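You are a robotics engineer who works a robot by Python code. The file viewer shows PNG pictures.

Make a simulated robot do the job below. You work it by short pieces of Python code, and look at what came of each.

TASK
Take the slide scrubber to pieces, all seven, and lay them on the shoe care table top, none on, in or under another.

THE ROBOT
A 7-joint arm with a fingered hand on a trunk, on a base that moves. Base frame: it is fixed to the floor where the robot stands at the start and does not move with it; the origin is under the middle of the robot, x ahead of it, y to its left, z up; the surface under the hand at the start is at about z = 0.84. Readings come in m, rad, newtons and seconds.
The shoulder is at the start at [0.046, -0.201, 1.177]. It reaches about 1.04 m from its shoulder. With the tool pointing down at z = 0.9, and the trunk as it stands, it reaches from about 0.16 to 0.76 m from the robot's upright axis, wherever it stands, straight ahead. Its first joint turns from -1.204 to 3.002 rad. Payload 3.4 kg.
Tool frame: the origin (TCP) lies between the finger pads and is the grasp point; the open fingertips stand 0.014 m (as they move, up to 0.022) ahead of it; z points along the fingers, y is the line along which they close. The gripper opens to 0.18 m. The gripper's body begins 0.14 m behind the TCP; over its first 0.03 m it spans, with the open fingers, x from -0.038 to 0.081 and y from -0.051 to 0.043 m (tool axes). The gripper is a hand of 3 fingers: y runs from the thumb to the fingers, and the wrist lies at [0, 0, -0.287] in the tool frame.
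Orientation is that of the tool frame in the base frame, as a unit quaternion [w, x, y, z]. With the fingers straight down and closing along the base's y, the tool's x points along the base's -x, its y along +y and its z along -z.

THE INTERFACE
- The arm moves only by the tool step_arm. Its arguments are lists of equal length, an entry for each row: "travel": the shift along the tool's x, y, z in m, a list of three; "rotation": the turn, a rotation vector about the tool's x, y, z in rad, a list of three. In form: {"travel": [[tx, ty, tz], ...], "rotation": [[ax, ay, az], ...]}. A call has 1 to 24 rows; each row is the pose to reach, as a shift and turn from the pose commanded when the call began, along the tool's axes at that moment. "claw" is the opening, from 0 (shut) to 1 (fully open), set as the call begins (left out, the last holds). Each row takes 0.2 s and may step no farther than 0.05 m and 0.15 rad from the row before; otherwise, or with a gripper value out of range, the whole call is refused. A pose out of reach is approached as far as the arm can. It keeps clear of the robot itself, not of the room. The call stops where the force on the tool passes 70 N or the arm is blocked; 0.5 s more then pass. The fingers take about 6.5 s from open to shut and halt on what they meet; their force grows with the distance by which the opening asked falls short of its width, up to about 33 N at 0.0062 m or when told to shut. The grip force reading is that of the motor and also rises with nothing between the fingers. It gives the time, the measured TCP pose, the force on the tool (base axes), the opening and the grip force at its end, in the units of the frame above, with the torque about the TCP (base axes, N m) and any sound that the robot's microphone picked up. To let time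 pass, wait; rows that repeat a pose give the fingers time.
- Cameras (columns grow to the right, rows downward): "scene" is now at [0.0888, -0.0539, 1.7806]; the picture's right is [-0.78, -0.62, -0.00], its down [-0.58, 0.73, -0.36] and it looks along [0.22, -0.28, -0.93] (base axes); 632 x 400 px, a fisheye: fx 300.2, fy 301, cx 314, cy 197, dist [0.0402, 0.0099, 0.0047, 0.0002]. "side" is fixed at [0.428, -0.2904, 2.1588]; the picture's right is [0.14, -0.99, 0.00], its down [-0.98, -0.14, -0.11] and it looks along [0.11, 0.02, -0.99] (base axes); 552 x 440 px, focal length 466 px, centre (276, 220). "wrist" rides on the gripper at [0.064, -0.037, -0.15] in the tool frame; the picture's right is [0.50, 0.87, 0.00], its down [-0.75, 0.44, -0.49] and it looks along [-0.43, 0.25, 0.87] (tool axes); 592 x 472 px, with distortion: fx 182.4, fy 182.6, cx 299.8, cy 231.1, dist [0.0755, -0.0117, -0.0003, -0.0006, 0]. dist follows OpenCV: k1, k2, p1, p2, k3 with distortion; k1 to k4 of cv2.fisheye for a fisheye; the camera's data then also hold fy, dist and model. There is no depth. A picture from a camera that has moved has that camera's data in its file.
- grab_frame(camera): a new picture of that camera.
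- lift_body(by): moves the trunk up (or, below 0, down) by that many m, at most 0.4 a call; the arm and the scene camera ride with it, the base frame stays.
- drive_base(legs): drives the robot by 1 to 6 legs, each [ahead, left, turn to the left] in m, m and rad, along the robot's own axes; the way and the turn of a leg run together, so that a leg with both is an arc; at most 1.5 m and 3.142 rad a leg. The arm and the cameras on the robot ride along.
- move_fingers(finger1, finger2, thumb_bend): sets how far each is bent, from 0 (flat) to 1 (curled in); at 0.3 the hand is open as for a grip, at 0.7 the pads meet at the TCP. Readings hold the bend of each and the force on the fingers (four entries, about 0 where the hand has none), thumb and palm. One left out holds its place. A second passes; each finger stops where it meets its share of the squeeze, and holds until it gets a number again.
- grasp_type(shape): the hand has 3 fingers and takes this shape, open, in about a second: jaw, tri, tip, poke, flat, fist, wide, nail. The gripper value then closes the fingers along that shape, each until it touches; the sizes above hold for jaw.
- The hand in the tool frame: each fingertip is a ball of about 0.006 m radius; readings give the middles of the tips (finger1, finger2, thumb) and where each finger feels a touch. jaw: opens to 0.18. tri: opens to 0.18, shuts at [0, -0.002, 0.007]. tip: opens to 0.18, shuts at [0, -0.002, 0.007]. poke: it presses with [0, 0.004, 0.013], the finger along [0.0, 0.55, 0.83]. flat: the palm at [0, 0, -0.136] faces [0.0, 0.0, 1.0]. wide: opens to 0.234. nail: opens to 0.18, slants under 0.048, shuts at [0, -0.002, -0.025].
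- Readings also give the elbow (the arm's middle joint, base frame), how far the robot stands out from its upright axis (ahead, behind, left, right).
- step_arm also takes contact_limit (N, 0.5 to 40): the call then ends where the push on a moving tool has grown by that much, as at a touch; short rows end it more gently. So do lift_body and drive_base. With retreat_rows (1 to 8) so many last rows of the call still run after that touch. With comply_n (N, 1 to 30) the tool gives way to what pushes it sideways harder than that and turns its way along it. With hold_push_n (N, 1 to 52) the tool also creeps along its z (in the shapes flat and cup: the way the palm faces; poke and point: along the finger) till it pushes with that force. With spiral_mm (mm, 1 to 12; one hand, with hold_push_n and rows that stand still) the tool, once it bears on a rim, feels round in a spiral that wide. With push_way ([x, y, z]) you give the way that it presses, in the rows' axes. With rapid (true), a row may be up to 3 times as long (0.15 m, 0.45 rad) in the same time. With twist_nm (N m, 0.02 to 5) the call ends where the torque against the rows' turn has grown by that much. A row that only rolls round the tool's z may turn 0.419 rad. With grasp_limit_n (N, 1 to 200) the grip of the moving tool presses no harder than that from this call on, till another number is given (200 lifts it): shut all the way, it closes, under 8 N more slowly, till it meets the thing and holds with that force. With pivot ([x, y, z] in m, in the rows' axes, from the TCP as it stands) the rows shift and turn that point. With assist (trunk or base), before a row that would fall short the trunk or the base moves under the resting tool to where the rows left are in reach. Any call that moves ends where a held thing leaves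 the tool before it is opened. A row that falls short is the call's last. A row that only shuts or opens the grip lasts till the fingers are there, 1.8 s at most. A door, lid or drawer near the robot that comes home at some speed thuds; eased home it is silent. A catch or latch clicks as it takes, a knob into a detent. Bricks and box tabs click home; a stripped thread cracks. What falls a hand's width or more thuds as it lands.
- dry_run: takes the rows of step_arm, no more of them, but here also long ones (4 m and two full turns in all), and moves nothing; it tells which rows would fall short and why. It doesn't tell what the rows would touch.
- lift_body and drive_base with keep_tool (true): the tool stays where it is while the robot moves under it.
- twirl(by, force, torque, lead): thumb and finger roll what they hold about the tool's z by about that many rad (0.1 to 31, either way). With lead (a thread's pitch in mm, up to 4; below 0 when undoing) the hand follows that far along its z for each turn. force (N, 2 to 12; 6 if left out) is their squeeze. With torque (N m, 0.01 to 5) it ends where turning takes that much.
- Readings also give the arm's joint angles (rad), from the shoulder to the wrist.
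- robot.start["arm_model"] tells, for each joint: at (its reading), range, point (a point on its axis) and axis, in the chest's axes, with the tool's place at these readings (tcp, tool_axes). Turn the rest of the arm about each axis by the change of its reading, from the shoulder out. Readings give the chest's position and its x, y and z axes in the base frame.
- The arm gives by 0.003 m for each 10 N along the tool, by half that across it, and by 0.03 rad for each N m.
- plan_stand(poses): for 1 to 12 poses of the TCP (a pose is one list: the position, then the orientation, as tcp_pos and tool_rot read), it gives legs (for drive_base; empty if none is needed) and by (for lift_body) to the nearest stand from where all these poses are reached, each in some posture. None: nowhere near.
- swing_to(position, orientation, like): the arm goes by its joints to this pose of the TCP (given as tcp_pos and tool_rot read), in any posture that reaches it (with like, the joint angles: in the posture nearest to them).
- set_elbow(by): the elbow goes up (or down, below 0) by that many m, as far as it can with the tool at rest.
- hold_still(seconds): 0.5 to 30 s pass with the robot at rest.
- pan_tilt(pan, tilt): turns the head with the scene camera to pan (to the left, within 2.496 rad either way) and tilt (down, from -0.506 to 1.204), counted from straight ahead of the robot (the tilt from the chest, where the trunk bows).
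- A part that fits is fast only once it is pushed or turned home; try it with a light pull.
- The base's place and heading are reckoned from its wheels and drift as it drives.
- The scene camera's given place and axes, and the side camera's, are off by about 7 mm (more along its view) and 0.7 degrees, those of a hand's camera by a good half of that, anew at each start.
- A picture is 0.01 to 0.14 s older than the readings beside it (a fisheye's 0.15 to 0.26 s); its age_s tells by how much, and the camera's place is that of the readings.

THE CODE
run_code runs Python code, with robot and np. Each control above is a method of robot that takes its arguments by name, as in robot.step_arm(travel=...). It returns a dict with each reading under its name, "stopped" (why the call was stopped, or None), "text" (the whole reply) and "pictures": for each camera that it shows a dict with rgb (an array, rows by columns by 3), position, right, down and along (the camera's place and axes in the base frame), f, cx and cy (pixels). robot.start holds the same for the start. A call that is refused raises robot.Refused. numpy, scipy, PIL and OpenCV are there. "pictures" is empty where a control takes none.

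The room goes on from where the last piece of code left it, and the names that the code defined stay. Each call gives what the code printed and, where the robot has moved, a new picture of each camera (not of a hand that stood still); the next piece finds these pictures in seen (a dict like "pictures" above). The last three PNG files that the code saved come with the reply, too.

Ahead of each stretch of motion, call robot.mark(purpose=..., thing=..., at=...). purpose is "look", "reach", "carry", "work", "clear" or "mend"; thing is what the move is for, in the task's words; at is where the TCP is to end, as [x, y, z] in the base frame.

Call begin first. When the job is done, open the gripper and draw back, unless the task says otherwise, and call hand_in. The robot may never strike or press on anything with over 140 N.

Request:
begin()

```text
The code runs in /workdir/runs/start0.
time_s: 0.0
tcp_pos: [0.4506, -0.1769, 1.0976]
tool_rot: [0.0, 0.0, 1.0, 0.0]
force: [-0.5, -0.2, 0.4]
wrist_torque: [-0.02, 0.04, 0.01]
width: 0.1802
gripper_force: 0.0
shape: jaw
bend: [0.3, 0.3, 0.3]
finger forces: [0.0, 0.1, 0.0, 0.0, 0.1, 0.0]
fingertips: [[0.0829, 0.0487, 0.0076], [-0.0829, 0.0478, 0.0075], [0.0001, -0.0966, 0.0071]]
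joint angles: [1.808, 0.838, -1.197, 1.826, -1.335, 2.012, 2.63]
elbow: [0.3217, -0.4676, 1.2307]
trunk travel left (down, up): [-0.285, 0.258]
robot x, y, heading: [-0.001, 0.0015, -0.001]
stands out: [0.562, 0.256, 0.238, 0.554]
chest position: [0.0284, -0.0049, 1.1778]
chest axes: [[0.996, 0.0004, -0.0894], [0.0, 1.0, 0.0044], [0.0894, -0.0044, 0.996]]
head pan, tilt: [-0.899, 1.201]
at 0 s; pictures: scene, wrist, side
```

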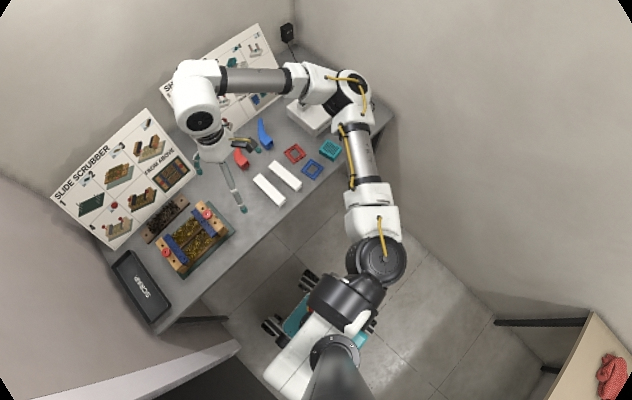

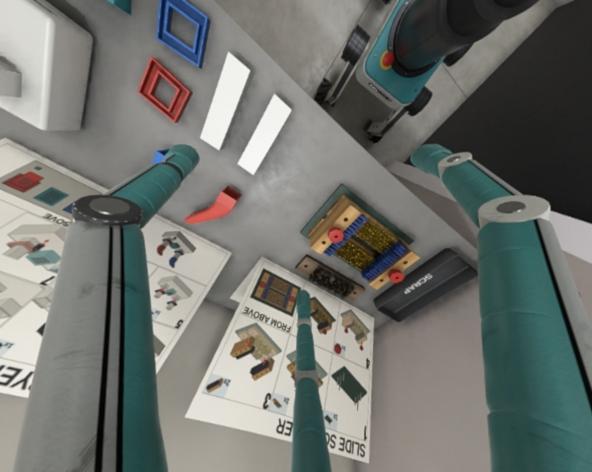

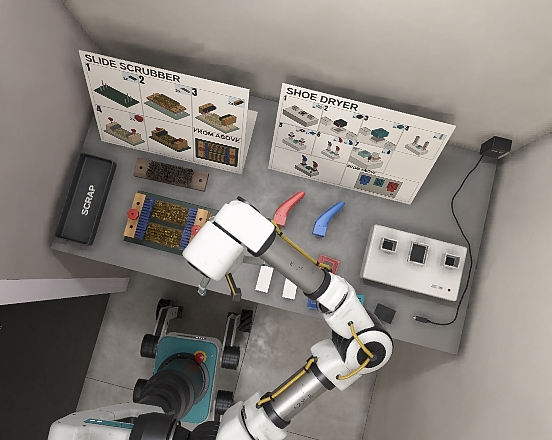

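```python
from PIL import Image
import cv2, os
print(robot.start.keys())
for k,v in robot.start['pictures'].items():
    print(k,{a:(b if a!='rgb' else b.shape) for a,b in v.items()})
print(robot.start['arm_model'])
def crop(p,box,s,name):
    im=Image.fromarray(p['rgb'] if isinstance(p,dict) else p).crop(box)
    im=im.resize((int(im.width*s),int(im.height*s)),Image.BICUBIC); im.save(name)
P=robot.start['pictures']
crop(P['side'],(70,40,260,180),6,'a.png')
crop(P['side'],(110,145,230,265),8,'b.png')
crop(P['wrist'],(280,170,440,320),7,'c.png')
```

```text
dict_keys(['stopped', 'text', 'time_s', 'tcp_pos', 'tool_rot', 'force', 'wrist_torque', 'width', 'gripper_force', 'shape', 'bend', 'finger forces', 'fingertips', 'joint angles', 'elbow', 'trunk travel left (down, up)', 'robot x, y, heading', 'stands out', 'chest position', 'chest axes', 'head pan, tilt', 'pictures', 'arm_model'])
scene {'position': array([ 0.0888, -0.0539,  1.7806]), 'right': array([-7.826e-01, -6.226e-01, -2.000e-04]), 'down': array([-0.5814,  0.731 , -0.3573]), 'along': array([ 0.2225, -0.2795, -0.934 ]), 'f': 300.2, 'cx': 314.0, 'cy': 197.0, 'fy': 301.0, 'dist': array([0.0402, 0.0099, 0.0047, 0.0002]), 'model': 'fisheye', 'age_s': 0.235, 'rgb': (400, 632, 3)}
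wrist {'position': array([ 0.3865, -0.2166,  1.25  ]), 'right': array([-4.988e-01,  8.668e-01,  6.000e-04]), 'down': array([0.7552, 0.4342, 0.4911]), 'along': array([ 0.4254,  0.2454, -0.8711]), 'f': 182.4, 'cx': 299.8, 'cy': 231.1, 'fy': 182.6, 'dist': array([ 0.0755, -0.0117, -0.0003, -0.0006,  0.    ]), 'model': 'radial', 'age_s': 0.087, 'rgb': (472, 592, 3)}
side {'position': array([ 0.428 , -0.2904,  2.1588]), 'right': array([ 0.137 , -0.9906,  0.    ]), 'down': array([-0.9842, -0.1362, -0.1133]), 'along': array([ 0.1123,  0.0155, -0.9936]), 'f': 465.7, 'cx': 276.0, 'cy': 220.0, 'age_s': 0.075, 'rgb': (440, 552, 3)}
{'at': [1.80886, 0.83846, -1.1973, 1.82631, -1.335, 2.01167, 2.62951], 'range': [[-1.15192, 2.96706], [-0.40143, 2.56563], [-2.56563, 2.56563], [0.03491, 2.51327], [-2.86234, 2.86234], [-2.00713, 2.00713], [-3.00197, 3.00197]], 'point': [[0.0161, -0.1209, 0.0009], [0.016, -0.1958, 0.0012], [0.0909, -0.2816, 0.02], [0.2845, -0.4617, 0.0806], [0.3551, -0.3897, 0.142], [0.3947, -0.1659, 0.2473], [0.3998, -0.1664, 0.1926]], 'axis': [[-0.0004, -1.0, 0.0044], [0.2391, -0.0043, -0.971], [0.6489, -0.7432, 0.1631], [-0.4862, -0.2401, 0.8402], [0.4023, 0.792, 0.4591], [-0.8678, 0.4897, -0.0842], [0.0919, -0.0084, -0.9957]], 'slides': [False, False, False, False, False, False, False], 'tcp': [0.4211, -0.1683, -0.0387], 'tool_axes': [[-0.9958, -0.0003, -0.0919], [0.0004, 1.0, -0.0084], [0.0919, -0.0084, -0.9957]]}
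at 0 s; pictures: a.png, b.png, c.png
```

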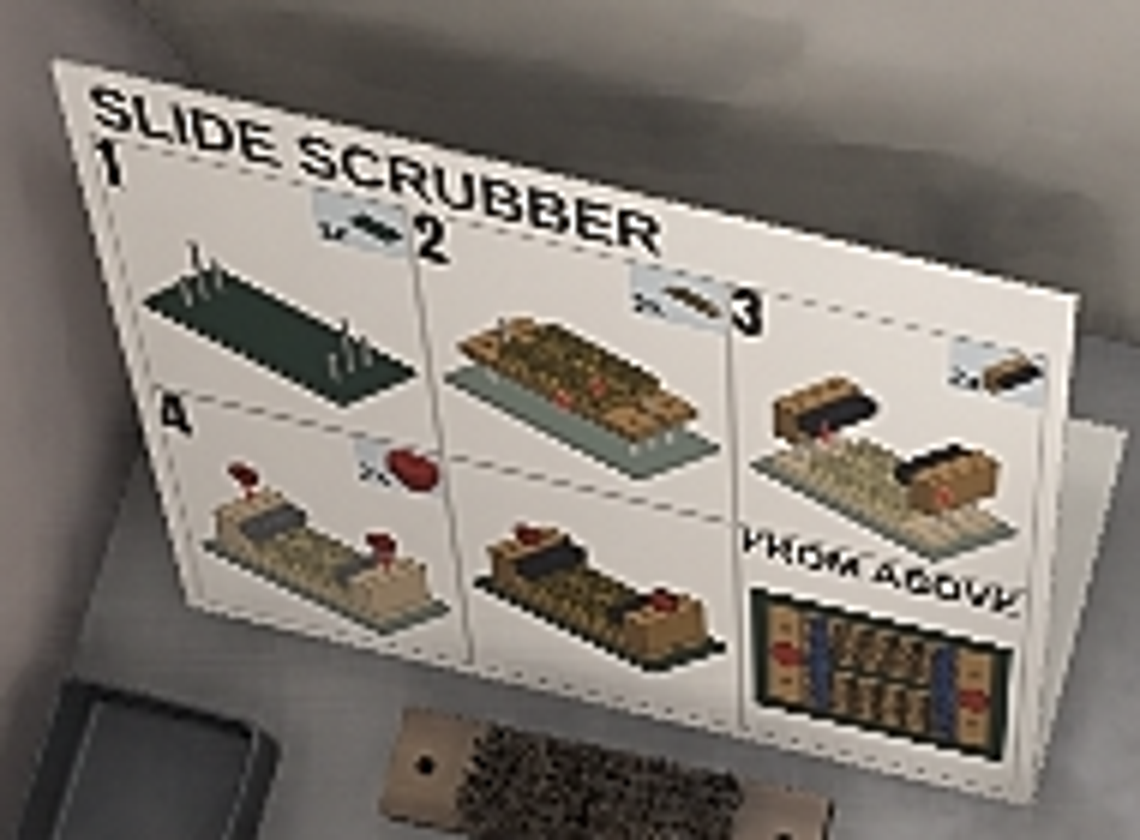

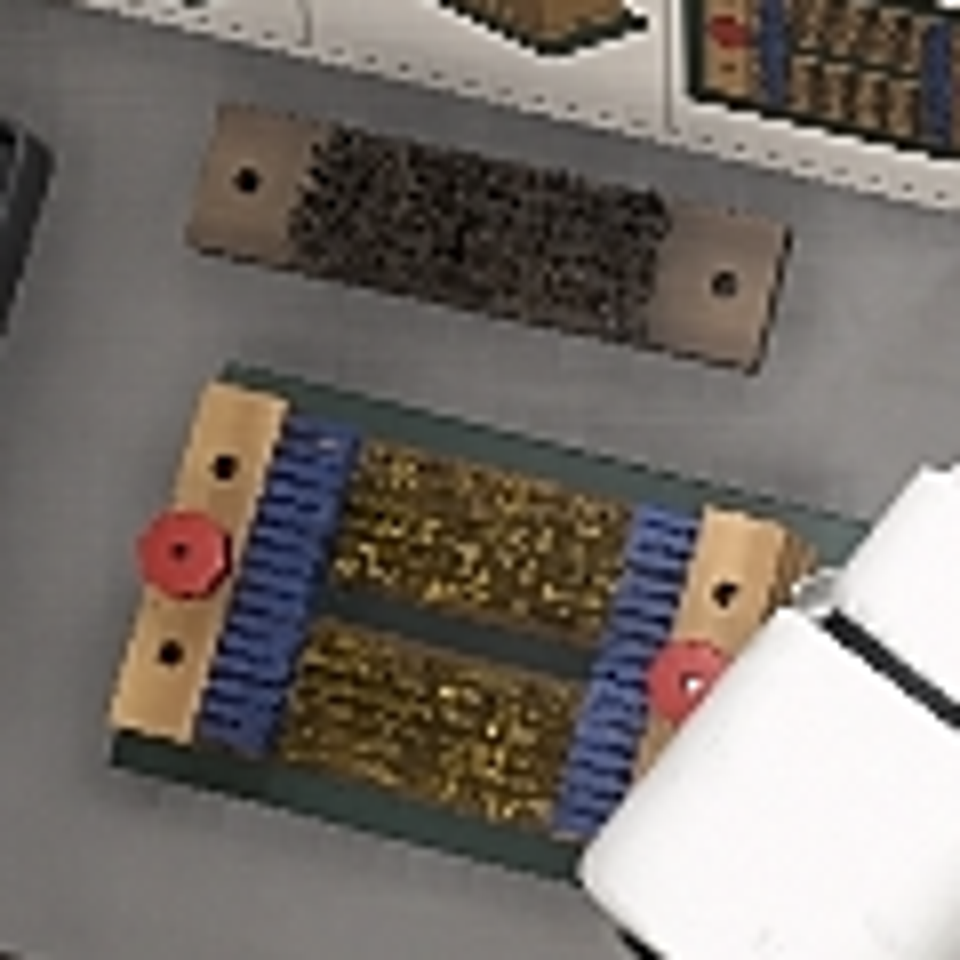

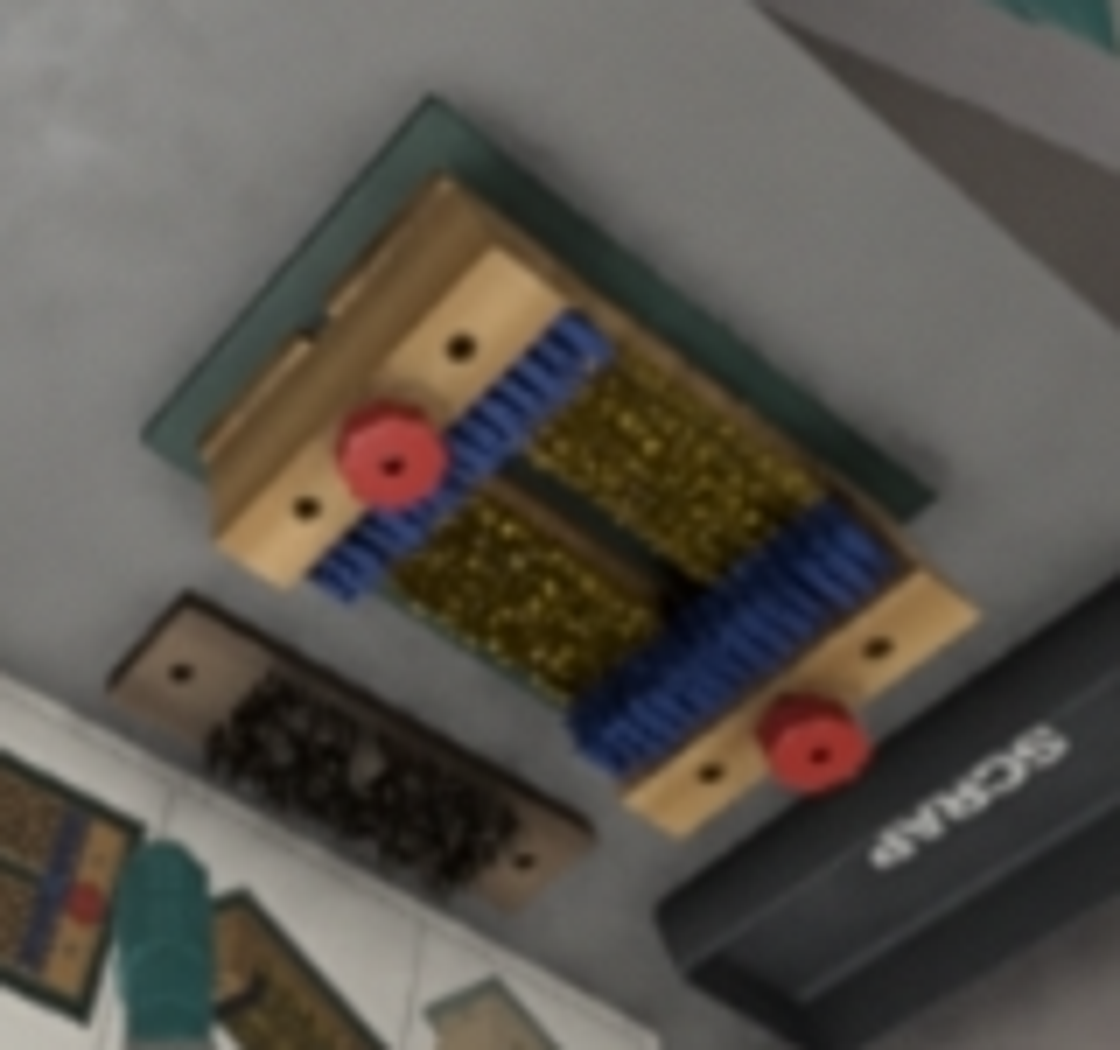

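```python
from scipy.spatial.transform import Rotation as Rot
def camR(p): return np.stack([p['right'],p['down'],p['along']],1)
def Kof(p): return np.array([[p['f'],0,p['cx']],[0,p.get('fy',p['f']),p['cy']],[0,0,1.]])
def ray(p,uv):
    uv=np.array(uv,float).reshape(-1,1,2)
    m=p.get('model')
    if m=='fisheye': n=cv2.fisheye.undistortPoints(uv,Kof(p),np.array(p['dist'],float))
    elif m=='radial': n=cv2.undistortPointsIter(uv,Kof(p),np.array(p['dist'],float),None,None,(3,100,1e-9))
    else: n=(uv-[p['cx'],p['cy']])/p['f']
    n=n.reshape(-1,2); d=np.c_[n,np.ones(len(n))]@camR(p).T
    return (d/np.linalg.norm(d,axis=1)[:,None]).squeeze()
def proj(p,X):
    X=np.array(X,float).reshape(-1,3); c=(X-p['position'])@camR(p)
    m=p.get('model')
    if m=='fisheye': u=cv2.fisheye.projectPoints(c.reshape(-1,1,3),np.zeros(3),np.zeros(3),Kof(p),np.array(p['dist'],float))[0]
    elif m=='radial': u=cv2.projectPoints(c.reshape(-1,1,3),np.zeros(3),np.zeros(3),Kof(p),np.array(p['dist'],float))[0]
    else: u=c[:,:2]/c[:,2:]*p['f']+[p['cx'],p['cy']]
    return u.reshape(-1,2).squeeze()
def onz(p,uv,z):
    d=ray(p,uv); o=p['position']
    return o+d*((z-o[2])/d[...,2])[...,None]
def tri(obs):
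    A=np.zeros((3,3));b=np.zeros(3)
    for p,uv in obs:
        d=ray(p,uv);M=np.eye(3)-np.outer(d,d);A+=M;b+=M@p['position']
    X=np.linalg.solve(A,b)
    return X,[np.round(proj(p,X)-uv,1) for p,uv in obs]
def ortho(p,z,xr,yr,res,name=None,grid=0.05):
    xs=np.arange(xr[1],xr[0],-res); ys=np.arange(yr[1],yr[0],-res)
    X,Y=np.meshgrid(xs,ys,indexing='ij')
    pts=np.stack([X,Y,np.full_like(X,z)],-1).reshape(-1,3)
    u=proj(p,pts).reshape(X.shape+(2,)).astype(np.float32)
    c=((pts-p['position'])@camR(p)); bad=((c[:,2]<=0)|(np.hypot(c[:,0],c[:,1])>2.3*c[:,2])).reshape(X.shape)
    u[bad]=-10
    im=cv2.remap(np.ascontiguousarray(p['rgb']),u[...,0],u[...,1],cv2.INTER_CUBIC)
    if grid:
        ov=im.copy()
        for x in np.arange(np.ceil(xr[0]/grid)*grid,xr[1],grid):
            r=int(round((xr[1]-x)/res)); cv2.line(ov,(0,r),(im.shape[1],r),(0,255,255),1); cv2.putText(im,'%.2f'%x,(2,r-2),0,0.4,(255,255,0),1);cv2.putText(ov,'%.2f'%x,(2,r-2),0,0.4,(255,255,0),1)
        for y in np.arange(np.ceil(yr[0]/grid)*grid,yr[1],grid):
            c=int(round((yr[1]-y)/res)); cv2.line(ov,(c,0),(c,im.shape[0]),(0,255,255),1); cv2.putText(im,'%.2f'%y,(c+2,12),0,0.4,(255,255,0),1);cv2.putText(ov,'%.2f'%y,(c+2,12),0,0.4,(255,255,0),1)
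        im=cv2.addWeighted(im,0.75,ov,0.25,0)
    if name: Image.fromarray(im).save(name)
    return im
np.set_printoptions(precision=4,suppress=True)
ortho(P['side'],0.84,(0.15,0.95),(-0.95,0.45),0.001,'a.png')
crop(P['scene'],(40,90,350,340),4,'b.png')
im=Image.fromarray(P['wrist']['rgb']).crop((180,250,390,470)).rotate(180).resize((1050,1100),Image.BICUBIC); im.save('c.png')
```

```text
at 0 s; pictures: a.png, b.png, c.png
```

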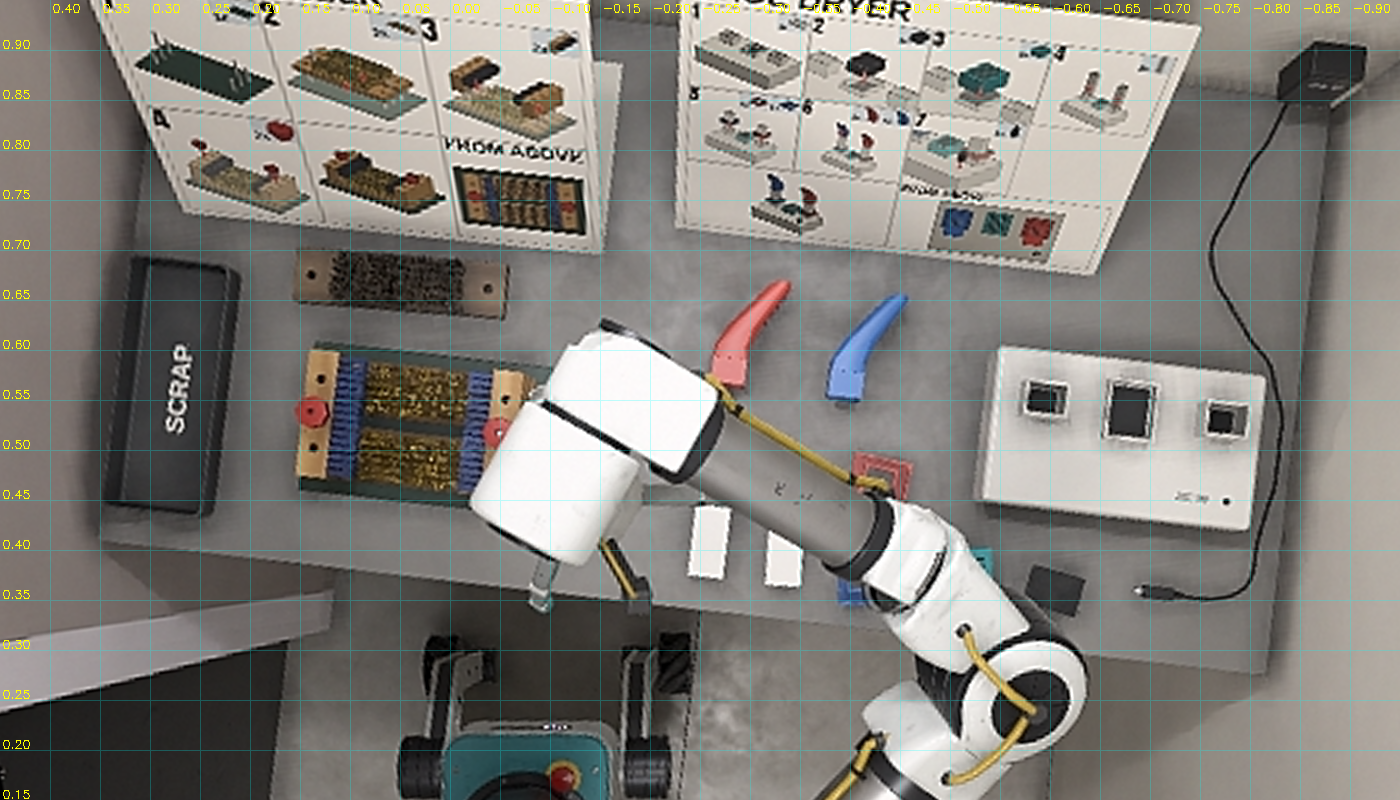

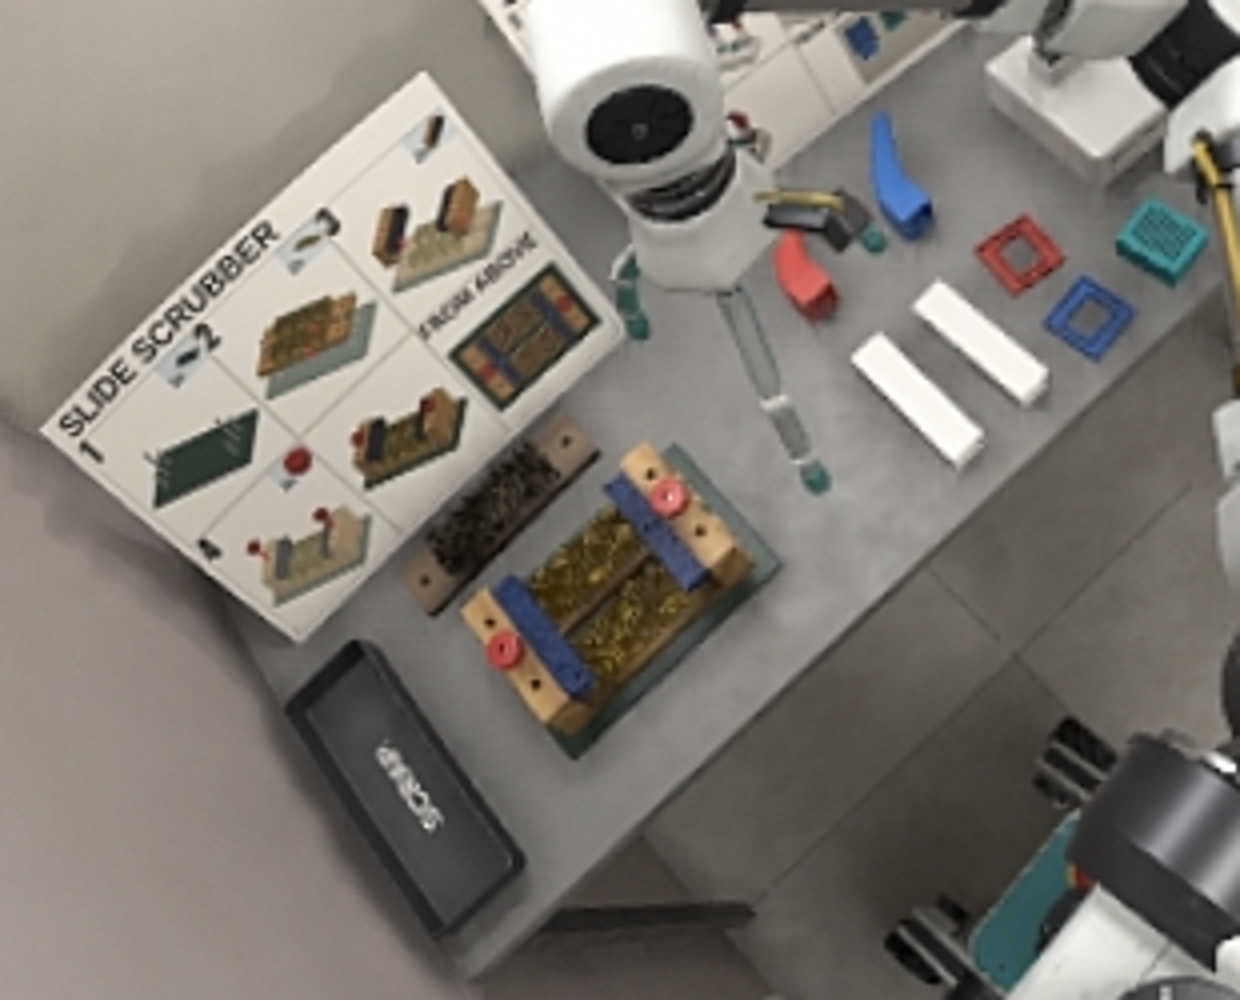

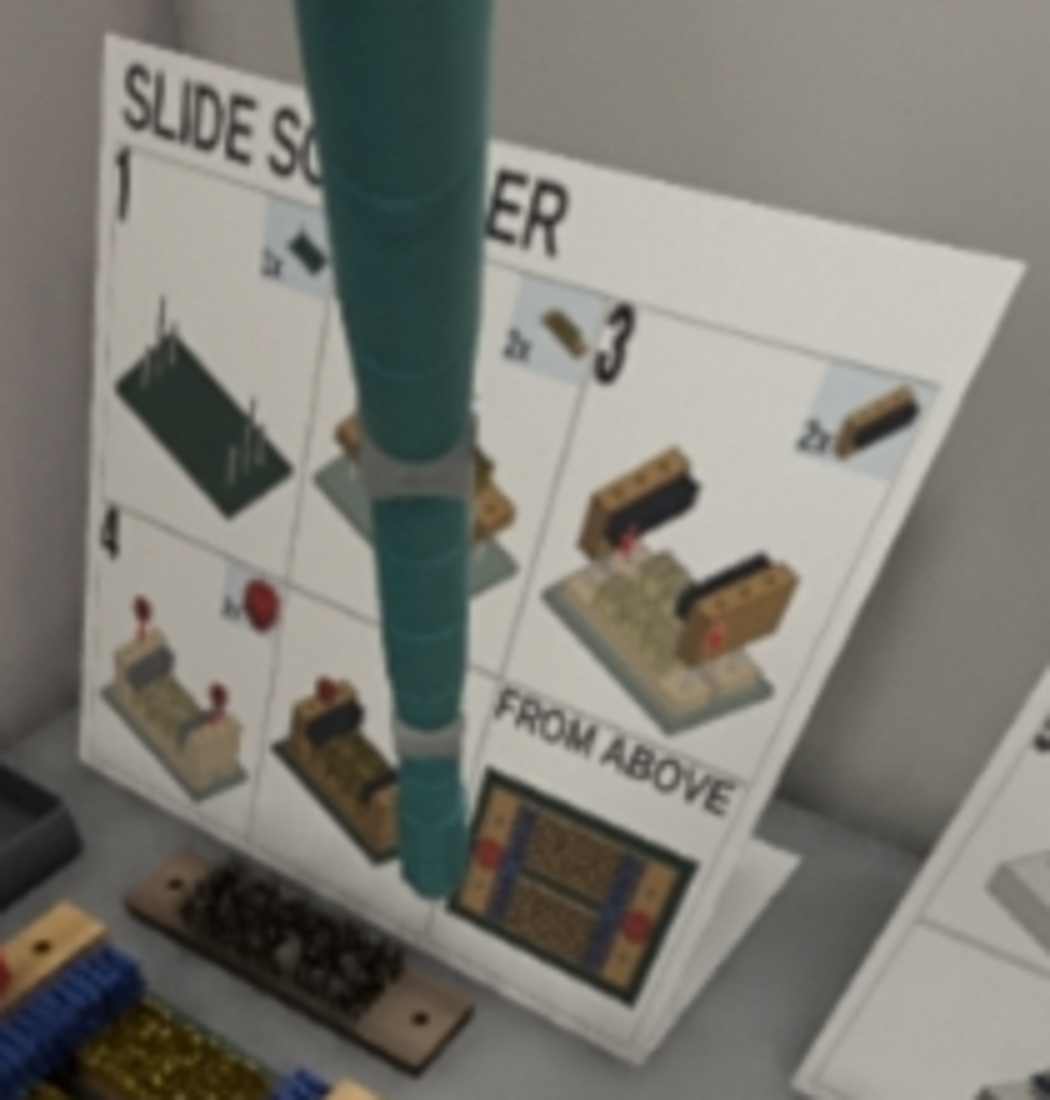

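```python
def grab(cam,n=4):
    acc=[]
    for i in range(n):
        r=robot.grab_frame(camera=cam); p=r['pictures'][cam]; acc.append(p['rgb'].astype(float))
    p=dict(p); p['rgb']=np.clip(np.mean(acc,0),0,255).astype(np.uint8); return p
S0={c:grab(c,6) for c in ['scene','wrist','side']}
for c in S0: print(c,S0[c]['position'],S0[c]['along'])
def zoom(p,box,s,name,marks=None,tick=10):
    im=Image.fromarray(p['rgb']).crop(box); im=np.array(im.resize((im.width*s,im.height*s),Image.BICUBIC))
    for u in range((box[0]//tick+1)*tick,box[2],tick):
        c=int((u-box[0]+0.5)*s); cv2.line(im,(c,0),(c,8),(255,255,0),1); cv2.putText(im,str(u),(c-12,20),0,0.4,(255,255,0),1)
    for v in range((box[1]//tick+1)*tick,box[3],tick):
        c=int((v-box[1]+0.5)*s); cv2.line(im,(0,c),(8,c),(255,255,0),1); cv2.putText(im,str(v),(10,c+4),0,0.4,(255,255,0),1)
    if marks is not None:
        for u,v in np.array(marks).reshape(-1,2):
            cv2.drawMarker(im,(int((u-box[0]+0.5)*s),int((v-box[1]+0.5)*s)),(0,255,0),cv2.MARKER_CROSS,10,1)
    Image.fromarray(im).save(name)
def un(box,s,xy): return np.array(xy,float)/s+np.array(box[:2])-0.5
BW=(285,175,425,310); BS=(135,185,245,290); BD=(115,150,225,260)
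zoom(S0['wrist'],BW,8,'a.png'); zoom(S0['scene'],BS,10,'b.png'); zoom(S0['side'],BD,10,'c.png')
```

```text
scene [ 0.0888 -0.0539  1.7806] [ 0.2225 -0.2795 -0.934 ]
wrist [ 0.3865 -0.2166  1.25  ] [ 0.4254  0.2454 -0.8711]
side [ 0.428  -0.2904  2.1588] [ 0.1123  0.0155 -0.9936]
at 0 s; pictures: a.png, b.png, c.png
```

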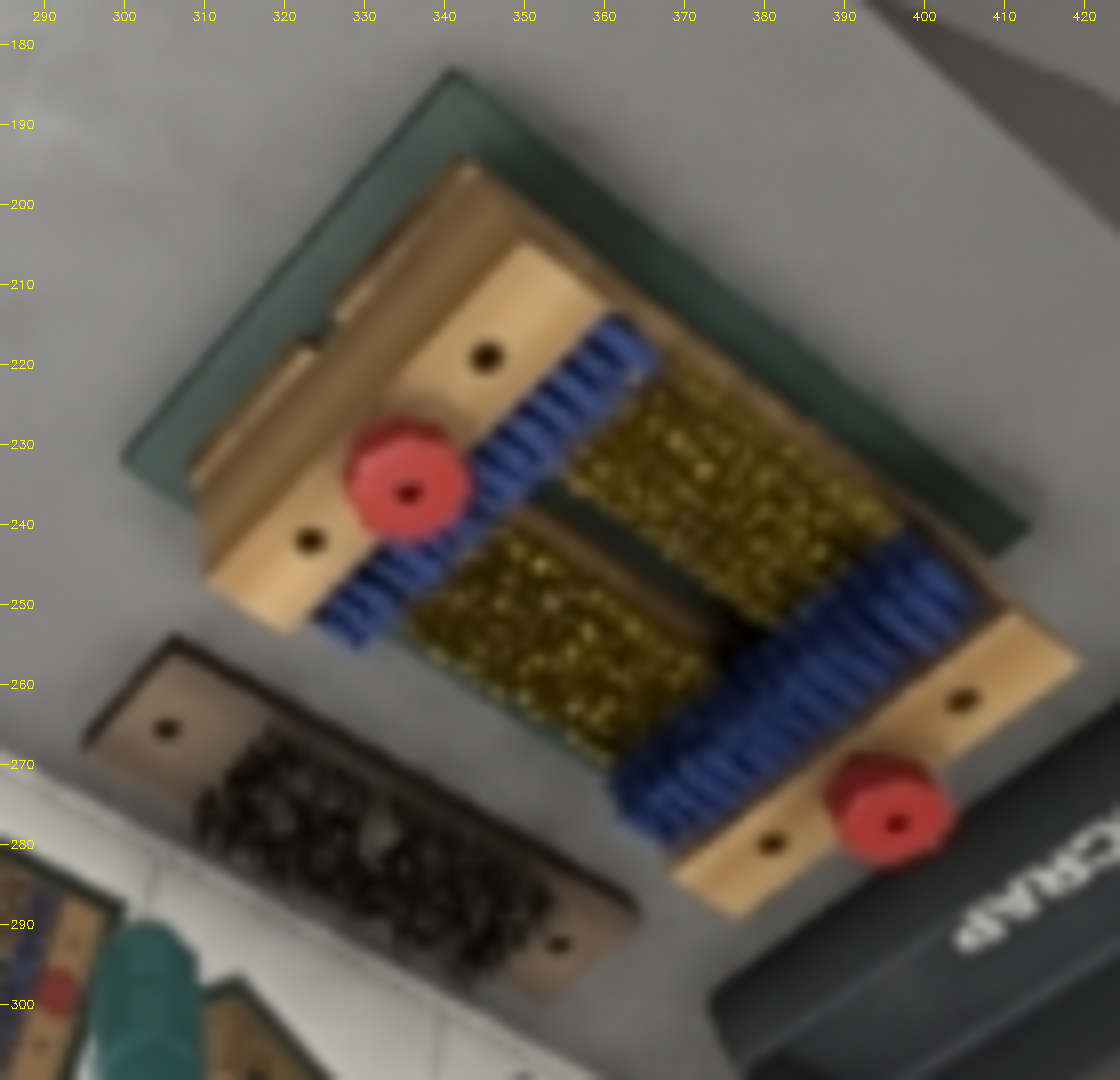

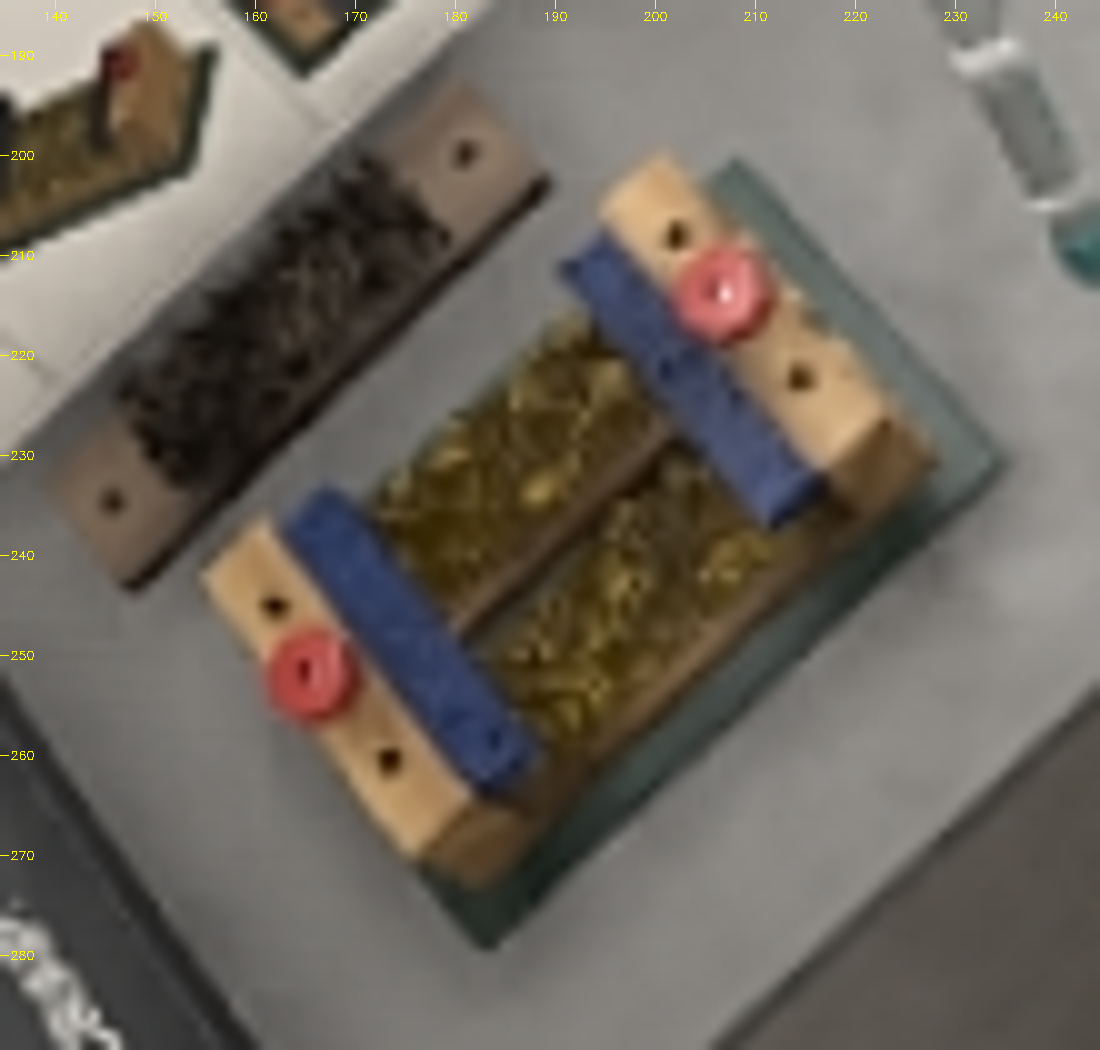

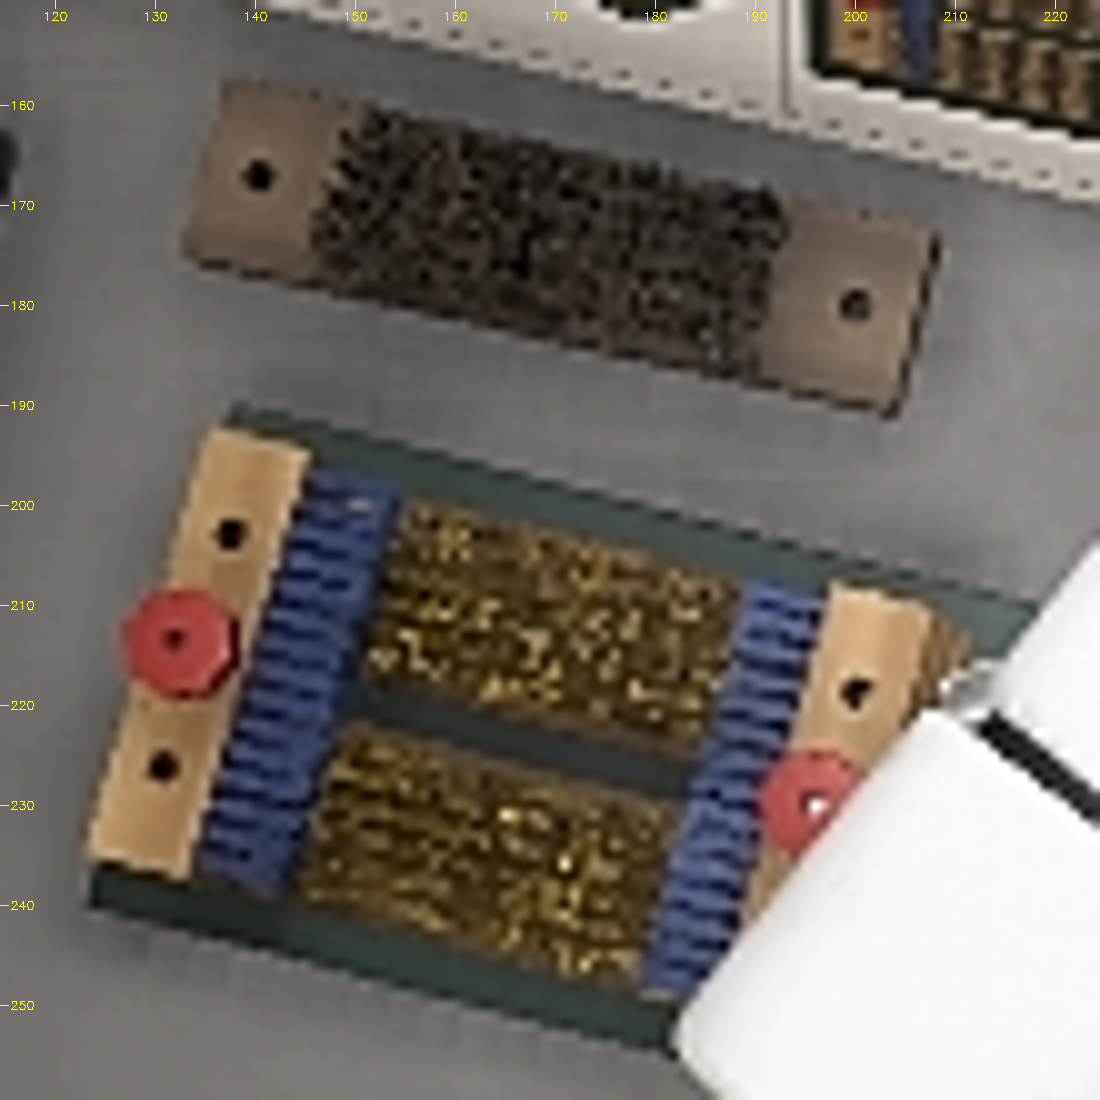

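```python
from scipy.optimize import least_squares
W=dict(Rf=(311,541),Rn=(486,357),Rnut=(408,492),Lf=(771,843),Ln=(962,699),Lnut=(896,822),wR=(166,729),wL=(559,944),pNR=(452,68),pFR=(121,459),pNL=(1031,527),Rno=(524,241),Rfo=(206,581),Rfi=(288,636),Rni=(606,309),Lno=(1082,662),Lni=(1011,612),Lfi=(670,876),Lfo=(738,917))
C=dict(Rf=(677,235),Rn=(799,378),Rnut=(722,292),Lf=(275,605),Ln=(390,760),Lnut=(305,670),wR=(465,153),wL=(113,500),pNR=(1003,460),pFR=(738,158),pNL=(487,948),Rno=(889,415),Rfo=(662,152),Rfi=(598,208),Rni=(826,470),Lno=(412,860),Lni=(476,798),Lfi=(262,518),Lfo=(202,572))
D=dict(Rf=(856,691),Rnut=(815,803),Lf=(231,534),Ln=(162,767),Lnut=(175,639),wR=(855,304),wL=(259,175),pNL=(88,906),Rfi=(833,583),Rfo=(930,603),Lno=(88,857),Lni=(188,878),Lfi=(310,450),Lfo=(210,427))
OBS=[]
for nm,d,B,s in [('wrist',W,BW,8),('scene',C,BS,10),('side',D,BD,10)]:
    for k,v in d.items(): OBS.append((nm,S0[nm],k,un(B,s,v)))
CAMS=['wrist','scene','side']
def corr(p,e):
    q=dict(p); R=camR(p); q['position']=p['position']+R@e[:3]; R2=R@Rot.from_rotvec(e[3:]).as_matrix()
    q['right'],q['down'],q['along']=R2.T; return q
def bundle(OBS,extra=None,sig=0.4):
    names=sorted({o[2] for o in OBS}); names=[n for n in names if sum(o[2]==n for o in OBS)>=2]
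    X0=np.array([tri([(o[1],o[3]) for o in OBS if o[2]==n])[0] for n in names])
    pri={'wrist':[.003,.003,.004]+[.005]*3,'scene':[.005,.005,.008]+[.009]*3,'side':[.005,.005,.008]+[.009]*3}
    def f(x):
        E={c:x[6*i:6*i+6] for i,c in enumerate(CAMS)}; X=dict(zip(names,x[18:].reshape(-1,3)))
        r=[(proj(corr(p,E[c]),X[k])-uv)/sig for c,p,k,uv in OBS if k in X]
        r+=[E[c]/pri[c] for c in CAMS]
        if extra: r.append(np.array(extra(X)))
        return np.concatenate(r)
    s=least_squares(f,np.r_[np.zeros(18),X0.ravel()],loss='soft_l1',x_scale=0.01)
    E={c:s.x[6*i:6*i+6] for i,c in enumerate(CAMS)}; X=dict(zip(names,s.x[18:].reshape(-1,3)))
    sd=np.sqrt(np.diag(np.linalg.inv(s.jac.T@s.jac)))[18:].reshape(-1,3)
    print('rms',np.sqrt(np.mean(s.fun**2)))
    return E,X,dict(zip(names,sd))
def ex(X):
    tops=['Rf','Rn','Lf','Ln','Rno','Rfo','Rfi','Rni','Lno','Lni','Lfi','Lfo']; m=np.mean([X[k][2] for k in tops])
    return [(X[k][2]-m)/0.0007 for k in tops]+[(X['wR'][2]-X['wL'][2])/0.0005,(X['pNR'][2]-X['pNL'][2])/0.001,(X['pNR'][2]-X['pFR'][2])/0.001]
E,X,SD=bundle(OBS,ex)
print(E)
for k in X: print(k,X[k],SD[k])
ortho(corr(S0['scene'],E['scene']),0.84,(0.28,0.80),(-0.6,0.4),0.0007,'a.png')
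ortho(corr(S0['wrist'],E['wrist']),0.84,(0.28,0.80),(-0.6,0.4),0.0007,'b.png')
```

```text
rms 0.4206984173666987
{'wrist': array([ 0.0003, -0.0006,  0.0009, -0.001 ,  0.0008, -0.0023]), 'scene': array([-0.0012, -0.0043, -0.0016,  0.002 ,  0.0085,  0.001 ]), 'side': array([-0.0014,  0.0015, -0.0011, -0.0021,  0.001 ,  0.0038])}
Lf [0.5593 0.0996 0.9321] [0.0043 0.0047 0.0064]
Lfi [0.5839 0.0832 0.9321] [0.0045 0.0046 0.0064]
Lfo [0.5866 0.1103 0.9323] [0.0045 0.0048 0.0064]
Ln [0.4946 0.1072 0.932 ] [0.004  0.0047 0.0064]
Lni [0.4666 0.096  0.932 ] [0.0039 0.0046 0.0064]
Lno [0.469  0.1233 0.9321] [0.0039 0.0048 0.0064]
Lnut [0.5272 0.1038 0.9504] [0.0041 0.0047 0.0064]
Rf [ 0.5395 -0.0716  0.9321] [0.0041 0.0036 0.0064]
Rfi [ 0.5673 -0.0608  0.9322] [0.0043 0.0037 0.0064]
Rfo [ 0.5643 -0.0879  0.9319] [0.0043 0.0036 0.0064]
Rn [ 0.4751 -0.0645  0.9321] [0.0037 0.0036 0.0064]
Rni [ 0.4506 -0.0483  0.9321] [0.0037 0.0037 0.0064]
Rno [ 0.4467 -0.0748  0.932 ] [0.0036 0.0036 0.0064]
Rnut [ 0.5071 -0.068   0.9505] [0.004  0.0037 0.0067]
pFR [ 0.5759 -0.107   0.8665] [0.0048 0.0037 0.0074]
pNL [0.4578 0.1418 0.8668] [0.0041 0.0052 0.0073]
pNR [ 0.4313 -0.0909  0.8666] [0.0038 0.0037 0.0074]
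wL [0.6671 0.1275 0.8729] [0.0053 0.0052 0.0073]
wR [ 0.6534 -0.0445  0.8729] [0.0051 0.004  0.0074]
at 0 s; pictures: a.png, b.png
```

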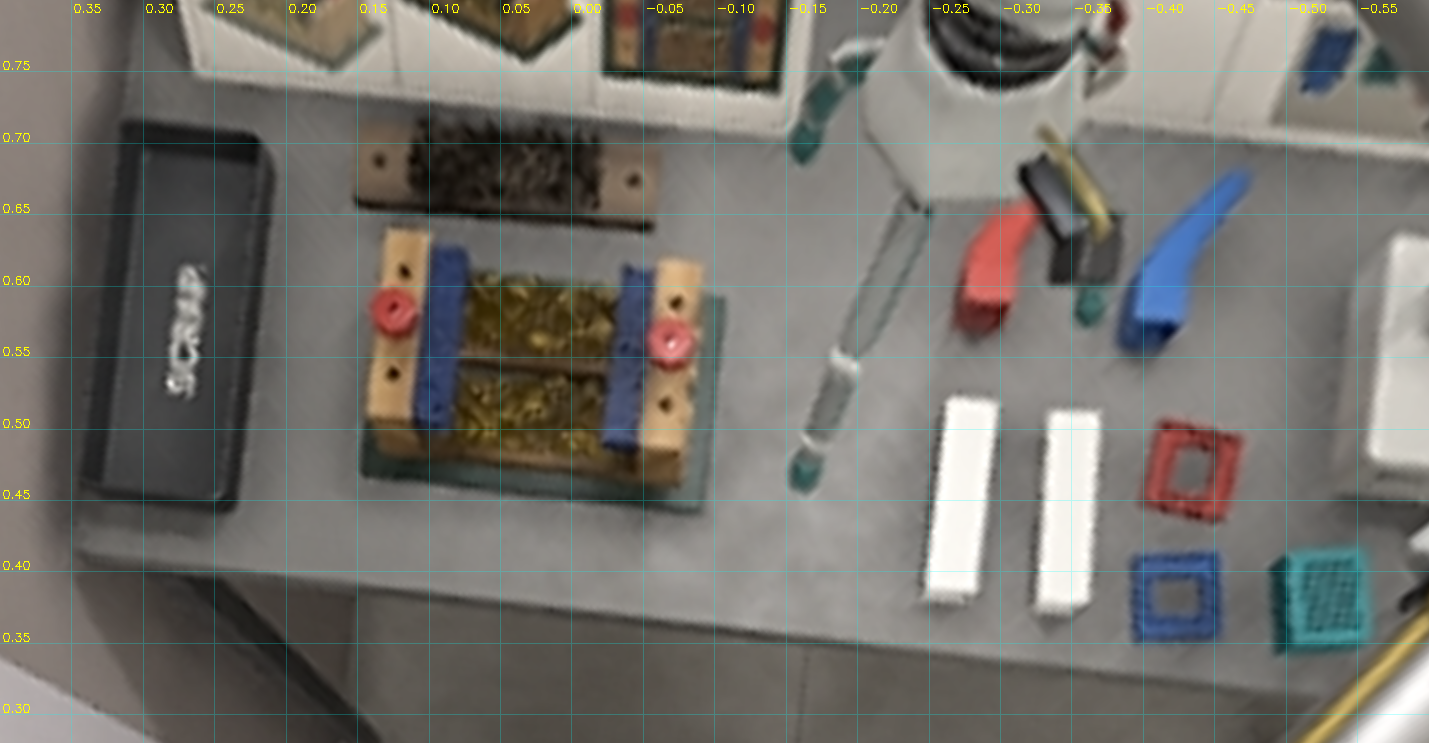

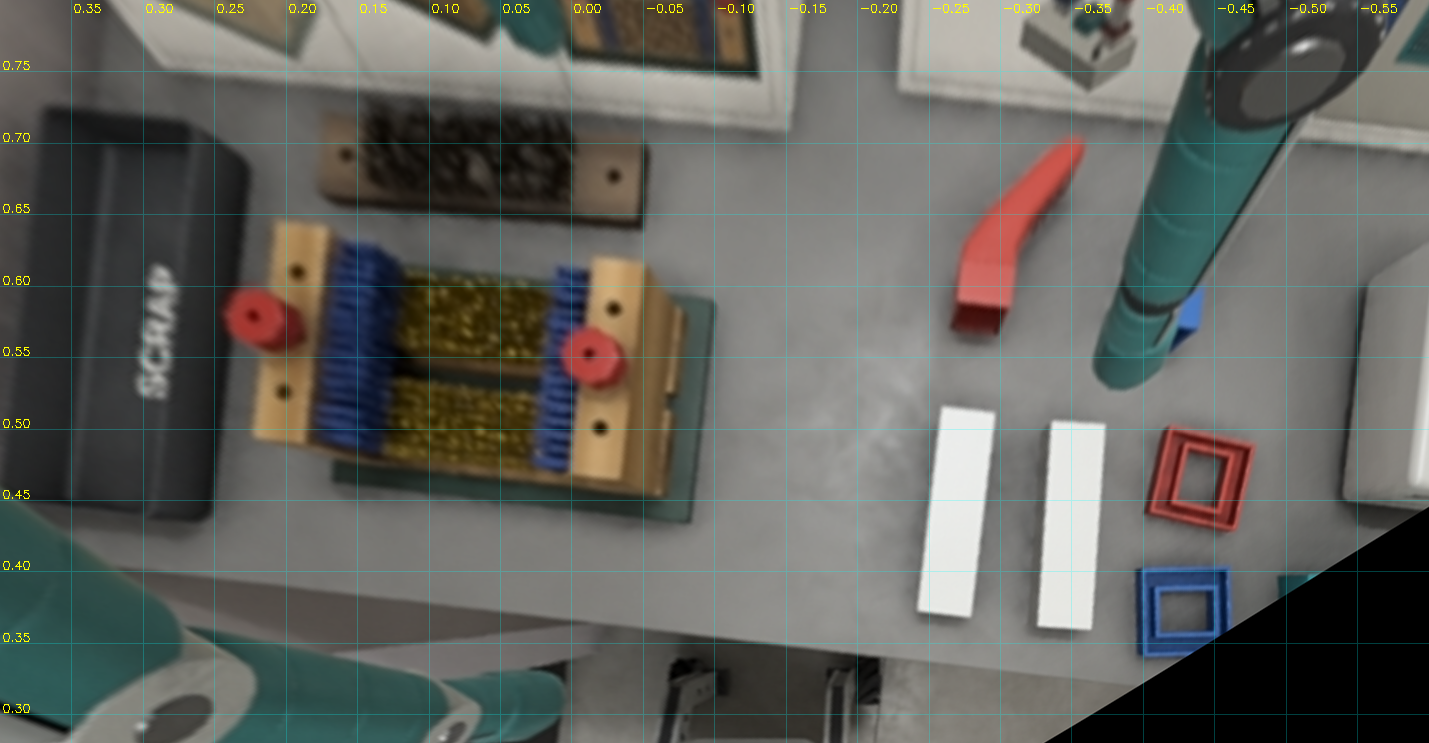

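```python
LAST=robot.start
def Rq(q): return Rot.from_quat([q[1],q[2],q[3],q[0]])
RDOWN=Rq([0,0,1,0])
def Ryaw(d): return Rot.from_euler('z',d,degrees=True)*RDOWN
def yaw_of(R):
    y=R.as_matrix()[:,1]; return np.degrees(np.arctan2(-y[0],y[1]))
def cur(): return np.array(LAST['tcp_pos'],float),Rq(LAST['tool_rot'])
def rows_for(poses):
    p0,R0=cur()
    return dict(travel=[R0.inv().apply(np.array(p)-p0).tolist() for p,R in poses],rotation=[(R0.inv()*R).as_rotvec().tolist() for p,R in poses])
def show(r):
    R=Rq(r['tool_rot'])
    print('t',r['time_s'],'stopped',r['stopped'],'tcp',np.array(r['tcp_pos']),'yaw %.2f'%yaw_of(R),'z',R.as_matrix()[:,2])
    for k in ['force','wrist_torque','width','gripper_force','bend','finger forces','fingertips','joint angles']: print(' ',k,np.array(r[k]).tolist(),end=';')
    print()
    for k in r:
        if k not in robot.start: print('  *',k,r[k])
def do(r,v=True):
    global LAST
    LAST=r
    if v: show(r)
    return r
for nm,p,y in [('Rnut',[0.507,-0.068,0.95],10),('Lnut',[0.527,0.104,0.95],10),('Lnut',[0.527,0.104,0.95],-7),('Lnut',[0.527,0.104,1.03],-7),('Lpl',[0.53,0.18,0.91],-7),('R',[0.507,-0.068,0.93],173),('L',[0.527,0.104,0.93],173),('flat',[0.485,0.02,0.89],83),('front',[0.40,0.03,0.88],83)]:
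    print(nm,y,robot.dry_run(**rows_for([(p,Ryaw(y))]))['text'])
ortho(corr(S0['side'],E['side']),0.86,(0.28,0.80),(-0.6,0.4),0.0007,'a.png')
ortho(corr(S0['wrist'],E['wrist']),0.86,(0.28,0.80),(-0.6,0.4),0.0007,'b.png')
ortho(corr(S0['scene'],E['scene']),0.86,(0.28,0.80),(-0.6,0.4),0.0007,'c.png')
```

```text
Rnut 10 every row is in reach
fingertips at the last pose, as now bent (base frame): [[0.414, -0.035, 0.945], [0.578, -0.006, 0.945], [0.521, -0.163, 0.945]]
Lnut 10 every row is in reach
fingertips at the last pose, as now bent (base frame): [[0.434, 0.137, 0.945], [0.598, 0.166, 0.945], [0.541, 0.009, 0.945]]
Lnut -7 every row is in reach
fingertips at the last pose, as now bent (base frame): [[0.448, 0.162, 0.945], [0.613, 0.142, 0.945], [0.513, 0.009, 0.945]]
Lnut -7 every row is in reach
fingertips at the last pose, as now bent (base frame): [[0.448, 0.162, 1.025], [0.613, 0.142, 1.025], [0.513, 0.009, 1.025]]
Lpl -7 every row is in reach
fingertips at the last pose, as now bent (base frame): [[0.451, 0.238, 0.905], [0.616, 0.218, 0.905], [0.516, 0.085, 0.905]]
R 173 every row is in reach
fingertips at the last pose, as now bent (base frame): [[0.581, -0.126, 0.925], [0.416, -0.106, 0.925], [0.516, 0.027, 0.925]]
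L 173 every row is in reach
fingertips at the last pose, as now bent (base frame): [[0.601, 0.046, 0.925], [0.436, 0.066, 0.925], [0.536, 0.199, 0.925]]
flat 83 every row is in reach
fingertips at the last pose, as now bent (base frame): [[0.425, -0.057, 0.885], [0.445, 0.108, 0.885], [0.578, 0.008, 0.885]]
front 83 every row is in reach
fingertips at the last pose, as now bent (base frame): [[0.34, -0.047, 0.875], [0.36, 0.118, 0.875], [0.493, 0.018, 0.875]]
at 0 s; pictures: scene, wrist, side, a.png, b.png, c.png
```

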